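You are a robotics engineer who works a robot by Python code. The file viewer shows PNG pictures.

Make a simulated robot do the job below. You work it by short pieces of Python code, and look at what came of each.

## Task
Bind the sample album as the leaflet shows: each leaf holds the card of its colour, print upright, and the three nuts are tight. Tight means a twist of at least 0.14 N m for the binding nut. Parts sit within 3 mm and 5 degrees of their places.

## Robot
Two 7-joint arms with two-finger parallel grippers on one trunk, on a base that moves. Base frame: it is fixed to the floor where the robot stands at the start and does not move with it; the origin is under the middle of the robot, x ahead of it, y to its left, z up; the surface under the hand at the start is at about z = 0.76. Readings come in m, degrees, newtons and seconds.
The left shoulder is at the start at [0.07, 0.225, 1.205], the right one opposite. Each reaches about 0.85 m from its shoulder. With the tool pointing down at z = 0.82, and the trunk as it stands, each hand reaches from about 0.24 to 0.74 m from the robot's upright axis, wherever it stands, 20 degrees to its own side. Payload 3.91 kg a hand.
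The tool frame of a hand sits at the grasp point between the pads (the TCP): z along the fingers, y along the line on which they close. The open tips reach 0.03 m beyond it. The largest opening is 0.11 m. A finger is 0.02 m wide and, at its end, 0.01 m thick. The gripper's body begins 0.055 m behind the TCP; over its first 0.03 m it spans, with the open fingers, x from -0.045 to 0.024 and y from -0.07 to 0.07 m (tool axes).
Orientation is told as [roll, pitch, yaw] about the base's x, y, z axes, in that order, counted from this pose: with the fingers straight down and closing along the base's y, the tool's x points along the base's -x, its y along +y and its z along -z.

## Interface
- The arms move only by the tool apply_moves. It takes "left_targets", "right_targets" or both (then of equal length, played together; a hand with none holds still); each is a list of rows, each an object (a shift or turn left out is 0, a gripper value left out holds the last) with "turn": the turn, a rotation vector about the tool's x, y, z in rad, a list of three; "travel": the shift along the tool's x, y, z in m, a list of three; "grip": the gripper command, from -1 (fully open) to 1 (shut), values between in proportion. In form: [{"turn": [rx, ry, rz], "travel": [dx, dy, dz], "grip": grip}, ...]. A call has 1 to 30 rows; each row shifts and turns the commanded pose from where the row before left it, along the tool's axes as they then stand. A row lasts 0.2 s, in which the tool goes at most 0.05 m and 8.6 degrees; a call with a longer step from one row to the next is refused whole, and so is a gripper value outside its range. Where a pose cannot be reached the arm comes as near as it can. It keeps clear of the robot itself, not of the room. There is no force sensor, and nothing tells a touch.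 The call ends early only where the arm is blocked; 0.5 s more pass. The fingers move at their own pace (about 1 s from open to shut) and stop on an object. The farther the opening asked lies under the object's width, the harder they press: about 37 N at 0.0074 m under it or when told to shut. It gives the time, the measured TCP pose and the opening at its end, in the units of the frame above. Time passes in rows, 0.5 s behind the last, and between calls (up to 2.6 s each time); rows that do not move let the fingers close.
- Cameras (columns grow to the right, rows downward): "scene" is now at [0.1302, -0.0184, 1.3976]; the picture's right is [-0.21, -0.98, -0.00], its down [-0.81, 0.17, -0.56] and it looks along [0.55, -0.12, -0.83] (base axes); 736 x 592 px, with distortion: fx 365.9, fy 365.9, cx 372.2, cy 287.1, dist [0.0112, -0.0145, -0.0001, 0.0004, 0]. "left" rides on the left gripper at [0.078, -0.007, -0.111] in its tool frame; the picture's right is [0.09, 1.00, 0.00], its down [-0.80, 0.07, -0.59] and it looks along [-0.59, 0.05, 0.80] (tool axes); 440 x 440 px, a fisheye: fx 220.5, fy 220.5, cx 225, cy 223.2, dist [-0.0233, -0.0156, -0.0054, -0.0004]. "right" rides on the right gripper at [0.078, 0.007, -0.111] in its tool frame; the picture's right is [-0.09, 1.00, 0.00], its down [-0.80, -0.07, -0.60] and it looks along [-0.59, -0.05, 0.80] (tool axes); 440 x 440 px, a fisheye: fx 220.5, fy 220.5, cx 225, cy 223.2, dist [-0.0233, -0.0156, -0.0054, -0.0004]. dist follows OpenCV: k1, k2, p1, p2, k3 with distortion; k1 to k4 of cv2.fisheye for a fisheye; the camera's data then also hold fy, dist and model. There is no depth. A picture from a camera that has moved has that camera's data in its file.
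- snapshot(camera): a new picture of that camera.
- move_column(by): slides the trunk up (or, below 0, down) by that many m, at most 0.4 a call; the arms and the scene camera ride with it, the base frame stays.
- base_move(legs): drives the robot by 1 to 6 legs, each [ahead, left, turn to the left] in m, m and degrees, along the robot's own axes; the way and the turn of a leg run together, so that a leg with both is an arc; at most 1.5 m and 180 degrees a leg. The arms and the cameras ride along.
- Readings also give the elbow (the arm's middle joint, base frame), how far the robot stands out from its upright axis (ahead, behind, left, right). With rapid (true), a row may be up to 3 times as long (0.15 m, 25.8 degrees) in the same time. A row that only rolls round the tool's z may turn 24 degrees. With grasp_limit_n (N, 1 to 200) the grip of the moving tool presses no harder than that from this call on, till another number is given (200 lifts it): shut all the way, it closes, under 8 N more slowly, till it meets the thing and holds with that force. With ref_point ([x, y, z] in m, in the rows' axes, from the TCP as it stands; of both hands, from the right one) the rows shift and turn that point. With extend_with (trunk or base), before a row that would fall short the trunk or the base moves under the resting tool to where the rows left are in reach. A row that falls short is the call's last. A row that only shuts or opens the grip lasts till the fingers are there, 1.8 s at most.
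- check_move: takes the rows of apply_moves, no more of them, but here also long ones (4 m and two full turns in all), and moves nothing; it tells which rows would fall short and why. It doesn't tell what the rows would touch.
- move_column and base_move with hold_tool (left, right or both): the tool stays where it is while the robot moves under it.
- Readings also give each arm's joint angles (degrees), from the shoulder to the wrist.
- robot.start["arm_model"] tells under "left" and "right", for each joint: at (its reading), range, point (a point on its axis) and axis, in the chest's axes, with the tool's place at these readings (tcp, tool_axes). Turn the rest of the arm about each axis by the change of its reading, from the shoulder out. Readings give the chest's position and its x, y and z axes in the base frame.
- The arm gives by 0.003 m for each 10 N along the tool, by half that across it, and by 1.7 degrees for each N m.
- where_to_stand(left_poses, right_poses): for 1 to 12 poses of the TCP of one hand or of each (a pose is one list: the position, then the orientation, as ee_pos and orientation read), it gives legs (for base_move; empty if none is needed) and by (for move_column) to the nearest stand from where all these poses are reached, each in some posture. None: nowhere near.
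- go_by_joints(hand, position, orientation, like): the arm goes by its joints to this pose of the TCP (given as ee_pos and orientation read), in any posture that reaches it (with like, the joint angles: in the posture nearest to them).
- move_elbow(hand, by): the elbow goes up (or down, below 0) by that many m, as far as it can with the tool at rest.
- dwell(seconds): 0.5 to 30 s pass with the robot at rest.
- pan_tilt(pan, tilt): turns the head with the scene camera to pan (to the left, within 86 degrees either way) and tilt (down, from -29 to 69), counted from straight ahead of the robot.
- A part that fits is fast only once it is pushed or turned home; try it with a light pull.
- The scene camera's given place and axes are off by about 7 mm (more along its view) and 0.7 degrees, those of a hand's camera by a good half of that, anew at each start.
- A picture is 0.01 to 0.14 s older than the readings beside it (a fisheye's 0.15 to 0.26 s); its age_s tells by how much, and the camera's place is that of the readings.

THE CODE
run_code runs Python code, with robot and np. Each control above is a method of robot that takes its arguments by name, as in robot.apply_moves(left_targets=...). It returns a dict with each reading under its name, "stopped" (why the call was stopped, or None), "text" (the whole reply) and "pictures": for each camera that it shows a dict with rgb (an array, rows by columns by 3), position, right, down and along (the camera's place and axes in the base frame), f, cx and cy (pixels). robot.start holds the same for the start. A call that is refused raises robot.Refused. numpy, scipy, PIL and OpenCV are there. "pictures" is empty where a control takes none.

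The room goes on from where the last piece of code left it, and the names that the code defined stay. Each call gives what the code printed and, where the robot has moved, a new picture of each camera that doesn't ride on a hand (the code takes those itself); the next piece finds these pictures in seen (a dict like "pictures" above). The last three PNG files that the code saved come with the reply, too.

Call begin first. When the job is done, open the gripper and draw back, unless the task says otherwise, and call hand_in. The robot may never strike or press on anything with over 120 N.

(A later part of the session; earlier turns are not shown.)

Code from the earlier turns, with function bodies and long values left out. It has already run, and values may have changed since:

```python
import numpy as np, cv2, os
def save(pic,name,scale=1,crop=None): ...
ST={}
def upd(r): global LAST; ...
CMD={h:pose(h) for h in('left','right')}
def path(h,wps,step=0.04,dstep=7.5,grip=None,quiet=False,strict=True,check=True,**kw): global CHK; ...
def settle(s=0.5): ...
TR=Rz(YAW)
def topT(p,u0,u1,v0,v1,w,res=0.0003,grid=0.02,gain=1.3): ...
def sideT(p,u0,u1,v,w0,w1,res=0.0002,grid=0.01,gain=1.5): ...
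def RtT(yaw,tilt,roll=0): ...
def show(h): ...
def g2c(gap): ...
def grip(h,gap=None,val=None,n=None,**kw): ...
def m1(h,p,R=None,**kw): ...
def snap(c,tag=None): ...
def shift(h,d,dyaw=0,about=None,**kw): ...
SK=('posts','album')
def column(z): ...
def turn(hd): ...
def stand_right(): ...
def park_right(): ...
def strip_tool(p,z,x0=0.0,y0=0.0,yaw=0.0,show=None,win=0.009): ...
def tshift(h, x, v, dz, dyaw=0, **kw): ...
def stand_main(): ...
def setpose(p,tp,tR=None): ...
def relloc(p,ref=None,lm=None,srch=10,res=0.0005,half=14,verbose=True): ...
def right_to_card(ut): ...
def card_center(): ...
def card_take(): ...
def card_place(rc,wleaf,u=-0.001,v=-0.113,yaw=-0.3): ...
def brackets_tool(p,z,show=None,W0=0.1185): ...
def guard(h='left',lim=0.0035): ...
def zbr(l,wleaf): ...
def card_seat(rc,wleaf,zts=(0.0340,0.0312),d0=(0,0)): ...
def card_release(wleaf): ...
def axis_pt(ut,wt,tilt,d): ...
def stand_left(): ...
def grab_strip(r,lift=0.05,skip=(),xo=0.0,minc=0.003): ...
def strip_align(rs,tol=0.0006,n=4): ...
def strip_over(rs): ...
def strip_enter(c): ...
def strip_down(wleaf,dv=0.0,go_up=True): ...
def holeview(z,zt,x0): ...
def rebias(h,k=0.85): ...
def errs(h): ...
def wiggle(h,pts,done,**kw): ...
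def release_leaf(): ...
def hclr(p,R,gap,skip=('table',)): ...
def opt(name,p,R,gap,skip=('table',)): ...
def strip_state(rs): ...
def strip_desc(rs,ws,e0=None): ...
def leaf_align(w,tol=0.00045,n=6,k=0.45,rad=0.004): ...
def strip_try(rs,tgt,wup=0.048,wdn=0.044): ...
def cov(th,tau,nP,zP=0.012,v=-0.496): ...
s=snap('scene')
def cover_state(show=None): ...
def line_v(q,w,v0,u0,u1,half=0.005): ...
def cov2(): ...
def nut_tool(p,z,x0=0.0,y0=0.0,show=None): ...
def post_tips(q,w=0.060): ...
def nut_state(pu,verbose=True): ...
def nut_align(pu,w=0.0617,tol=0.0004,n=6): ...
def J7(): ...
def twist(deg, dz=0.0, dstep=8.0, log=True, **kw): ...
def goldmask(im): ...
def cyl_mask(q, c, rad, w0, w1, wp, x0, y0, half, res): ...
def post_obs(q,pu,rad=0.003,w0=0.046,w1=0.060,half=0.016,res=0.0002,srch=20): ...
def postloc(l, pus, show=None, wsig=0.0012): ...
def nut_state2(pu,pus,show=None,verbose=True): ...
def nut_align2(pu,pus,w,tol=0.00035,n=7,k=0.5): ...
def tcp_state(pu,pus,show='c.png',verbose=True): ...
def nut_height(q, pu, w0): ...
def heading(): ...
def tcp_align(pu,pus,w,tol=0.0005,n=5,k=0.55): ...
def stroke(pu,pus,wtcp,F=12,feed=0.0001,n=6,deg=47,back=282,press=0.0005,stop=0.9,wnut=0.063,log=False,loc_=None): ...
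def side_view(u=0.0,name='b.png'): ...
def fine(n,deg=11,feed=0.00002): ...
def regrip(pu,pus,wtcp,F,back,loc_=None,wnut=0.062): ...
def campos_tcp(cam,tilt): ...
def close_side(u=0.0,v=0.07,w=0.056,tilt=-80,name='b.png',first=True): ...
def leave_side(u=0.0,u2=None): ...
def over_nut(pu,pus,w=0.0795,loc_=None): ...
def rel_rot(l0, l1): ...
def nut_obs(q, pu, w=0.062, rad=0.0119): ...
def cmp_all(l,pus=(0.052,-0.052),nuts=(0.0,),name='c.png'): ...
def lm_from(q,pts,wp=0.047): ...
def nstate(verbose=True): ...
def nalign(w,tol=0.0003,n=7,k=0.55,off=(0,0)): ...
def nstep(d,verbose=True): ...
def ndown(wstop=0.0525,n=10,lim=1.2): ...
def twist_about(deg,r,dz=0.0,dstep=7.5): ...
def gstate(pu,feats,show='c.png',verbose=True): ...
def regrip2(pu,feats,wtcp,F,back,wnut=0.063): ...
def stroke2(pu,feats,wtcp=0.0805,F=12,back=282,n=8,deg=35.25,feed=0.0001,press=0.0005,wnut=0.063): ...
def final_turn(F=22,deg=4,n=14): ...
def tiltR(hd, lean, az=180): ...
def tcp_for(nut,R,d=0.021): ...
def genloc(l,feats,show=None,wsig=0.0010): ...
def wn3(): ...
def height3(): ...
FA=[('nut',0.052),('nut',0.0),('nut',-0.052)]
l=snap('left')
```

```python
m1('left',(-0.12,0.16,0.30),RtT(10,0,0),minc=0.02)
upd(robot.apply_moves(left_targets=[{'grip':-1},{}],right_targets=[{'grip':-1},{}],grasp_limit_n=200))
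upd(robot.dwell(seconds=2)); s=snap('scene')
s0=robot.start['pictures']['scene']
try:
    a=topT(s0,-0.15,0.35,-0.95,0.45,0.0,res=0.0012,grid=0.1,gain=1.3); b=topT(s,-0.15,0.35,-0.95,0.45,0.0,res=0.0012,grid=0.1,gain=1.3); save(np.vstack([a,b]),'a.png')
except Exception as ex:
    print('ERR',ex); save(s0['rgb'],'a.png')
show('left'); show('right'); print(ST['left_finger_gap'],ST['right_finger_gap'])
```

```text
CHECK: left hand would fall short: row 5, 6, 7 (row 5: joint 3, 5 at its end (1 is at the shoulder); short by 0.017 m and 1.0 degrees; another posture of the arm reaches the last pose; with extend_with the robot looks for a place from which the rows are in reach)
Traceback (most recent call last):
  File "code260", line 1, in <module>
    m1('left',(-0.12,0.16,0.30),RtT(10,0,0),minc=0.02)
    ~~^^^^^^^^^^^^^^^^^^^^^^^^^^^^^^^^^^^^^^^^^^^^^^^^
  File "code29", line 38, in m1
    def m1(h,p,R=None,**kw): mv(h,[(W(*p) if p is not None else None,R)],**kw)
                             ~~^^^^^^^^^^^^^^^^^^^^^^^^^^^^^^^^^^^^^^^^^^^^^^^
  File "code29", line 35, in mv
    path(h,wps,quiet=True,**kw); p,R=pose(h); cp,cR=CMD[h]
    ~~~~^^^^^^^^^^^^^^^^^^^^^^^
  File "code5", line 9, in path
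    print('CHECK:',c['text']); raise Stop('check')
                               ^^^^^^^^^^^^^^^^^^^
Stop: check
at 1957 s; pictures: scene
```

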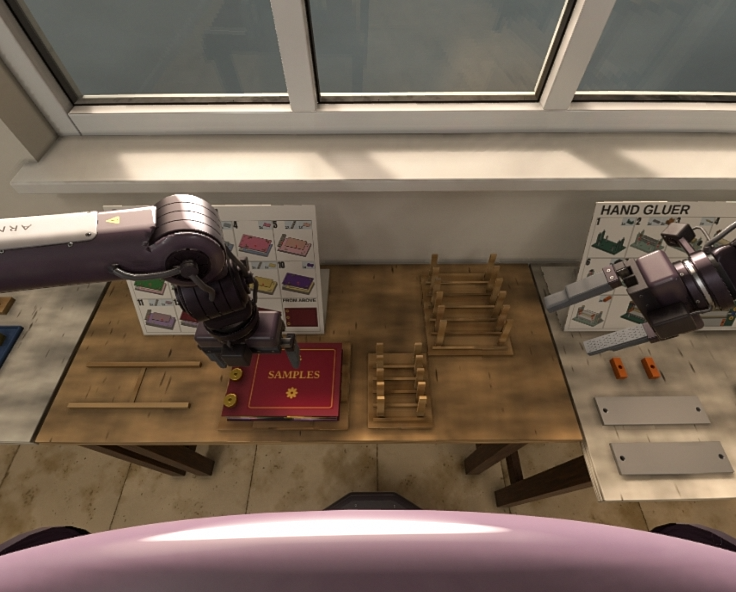

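```python
m1('left',(-0.04,0.17,0.25),tiltR(10,25,170),minc=0.02)
upd(robot.apply_moves(left_targets=[{'grip':-1},{}],right_targets=[{'grip':-1},{}],grasp_limit_n=200))
upd(robot.dwell(seconds=2)); s=snap('scene')
s0=dict(robot.start['pictures']['scene'])
try:
    for k in ('model','dist','fy'):
        if k not in s0 and k in s: s0[k]=s[k]
    a=topT(s0,-0.15,0.35,-0.95,0.45,0.0,res=0.0012,grid=0.1,gain=1.3); b=topT(s,-0.15,0.35,-0.95,0.45,0.0,res=0.0012,grid=0.1,gain=1.3); save(np.vstack([a,b]),'a.png')
except Exception as ex:
    print('ERR',ex); save(s0['rgb'],'a.png')
show('left'); show('right'); print(ST['left_finger_gap'],ST['right_finger_gap'])
```

```text
left T [-36.8 173.4 250.4] err [3.2 3.4 0.4] [ 0.   0.2 -0.3] gap 0.1102 J [  97  110 -110  120  -55   -8  -74] clr h125 a345
left T [-36.4 170.3 250.6] elbow [-0.43  0.24  0.54] J [97.2, 110.1, -110.0, 120.8, -54.8, -8.0, -74.1]
right T [ -38.1 -559.   349.5] elbow [-0.33 -0.8   0.56] J [95.0, 93.7, -96.1, 116.5, -68.1, 40.3, -49.5]
0.1102 0.11
at 1962 s; pictures: scene, a.png
```

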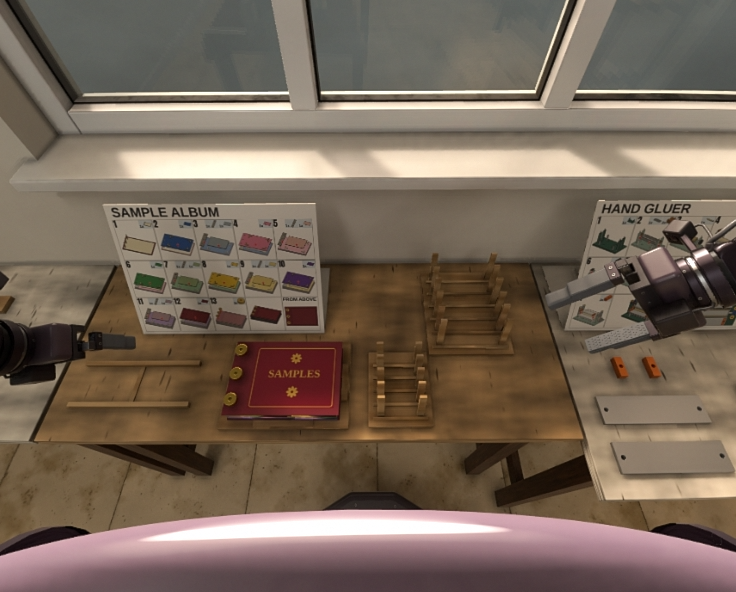

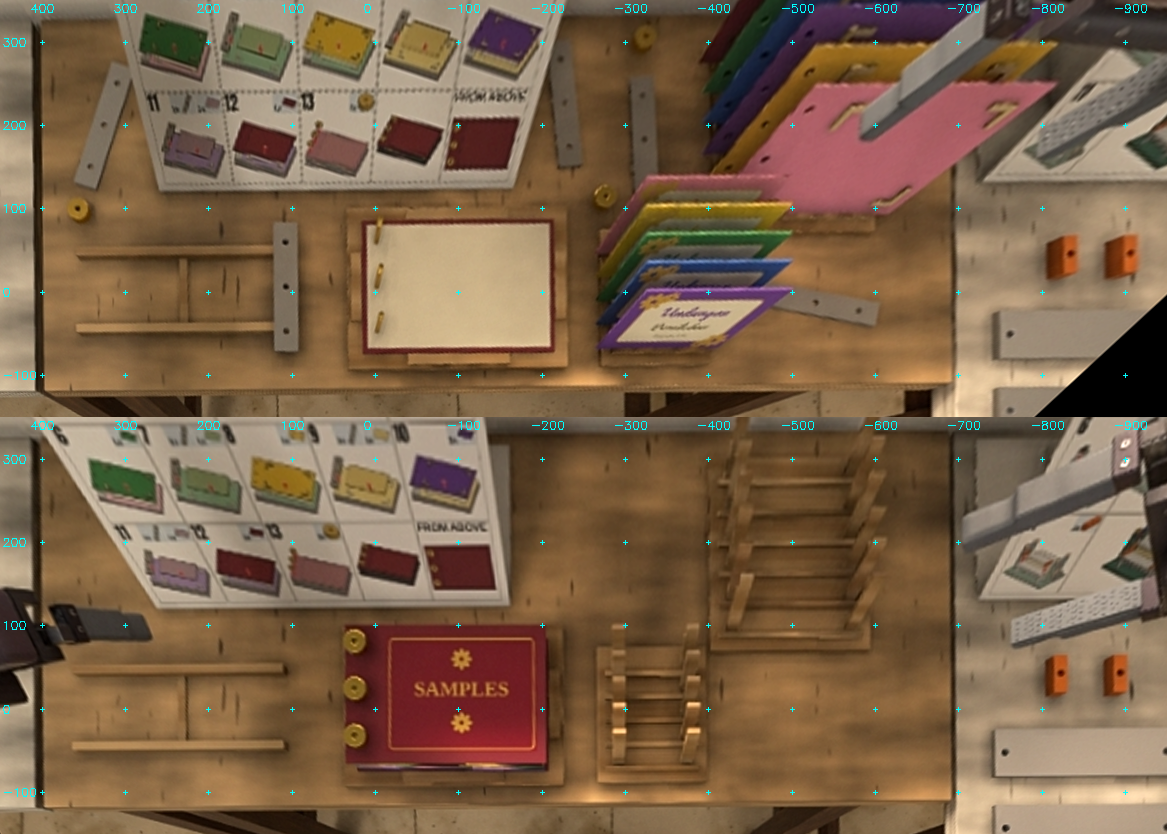

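Request:
hand_in()

```text
Handed in.
```

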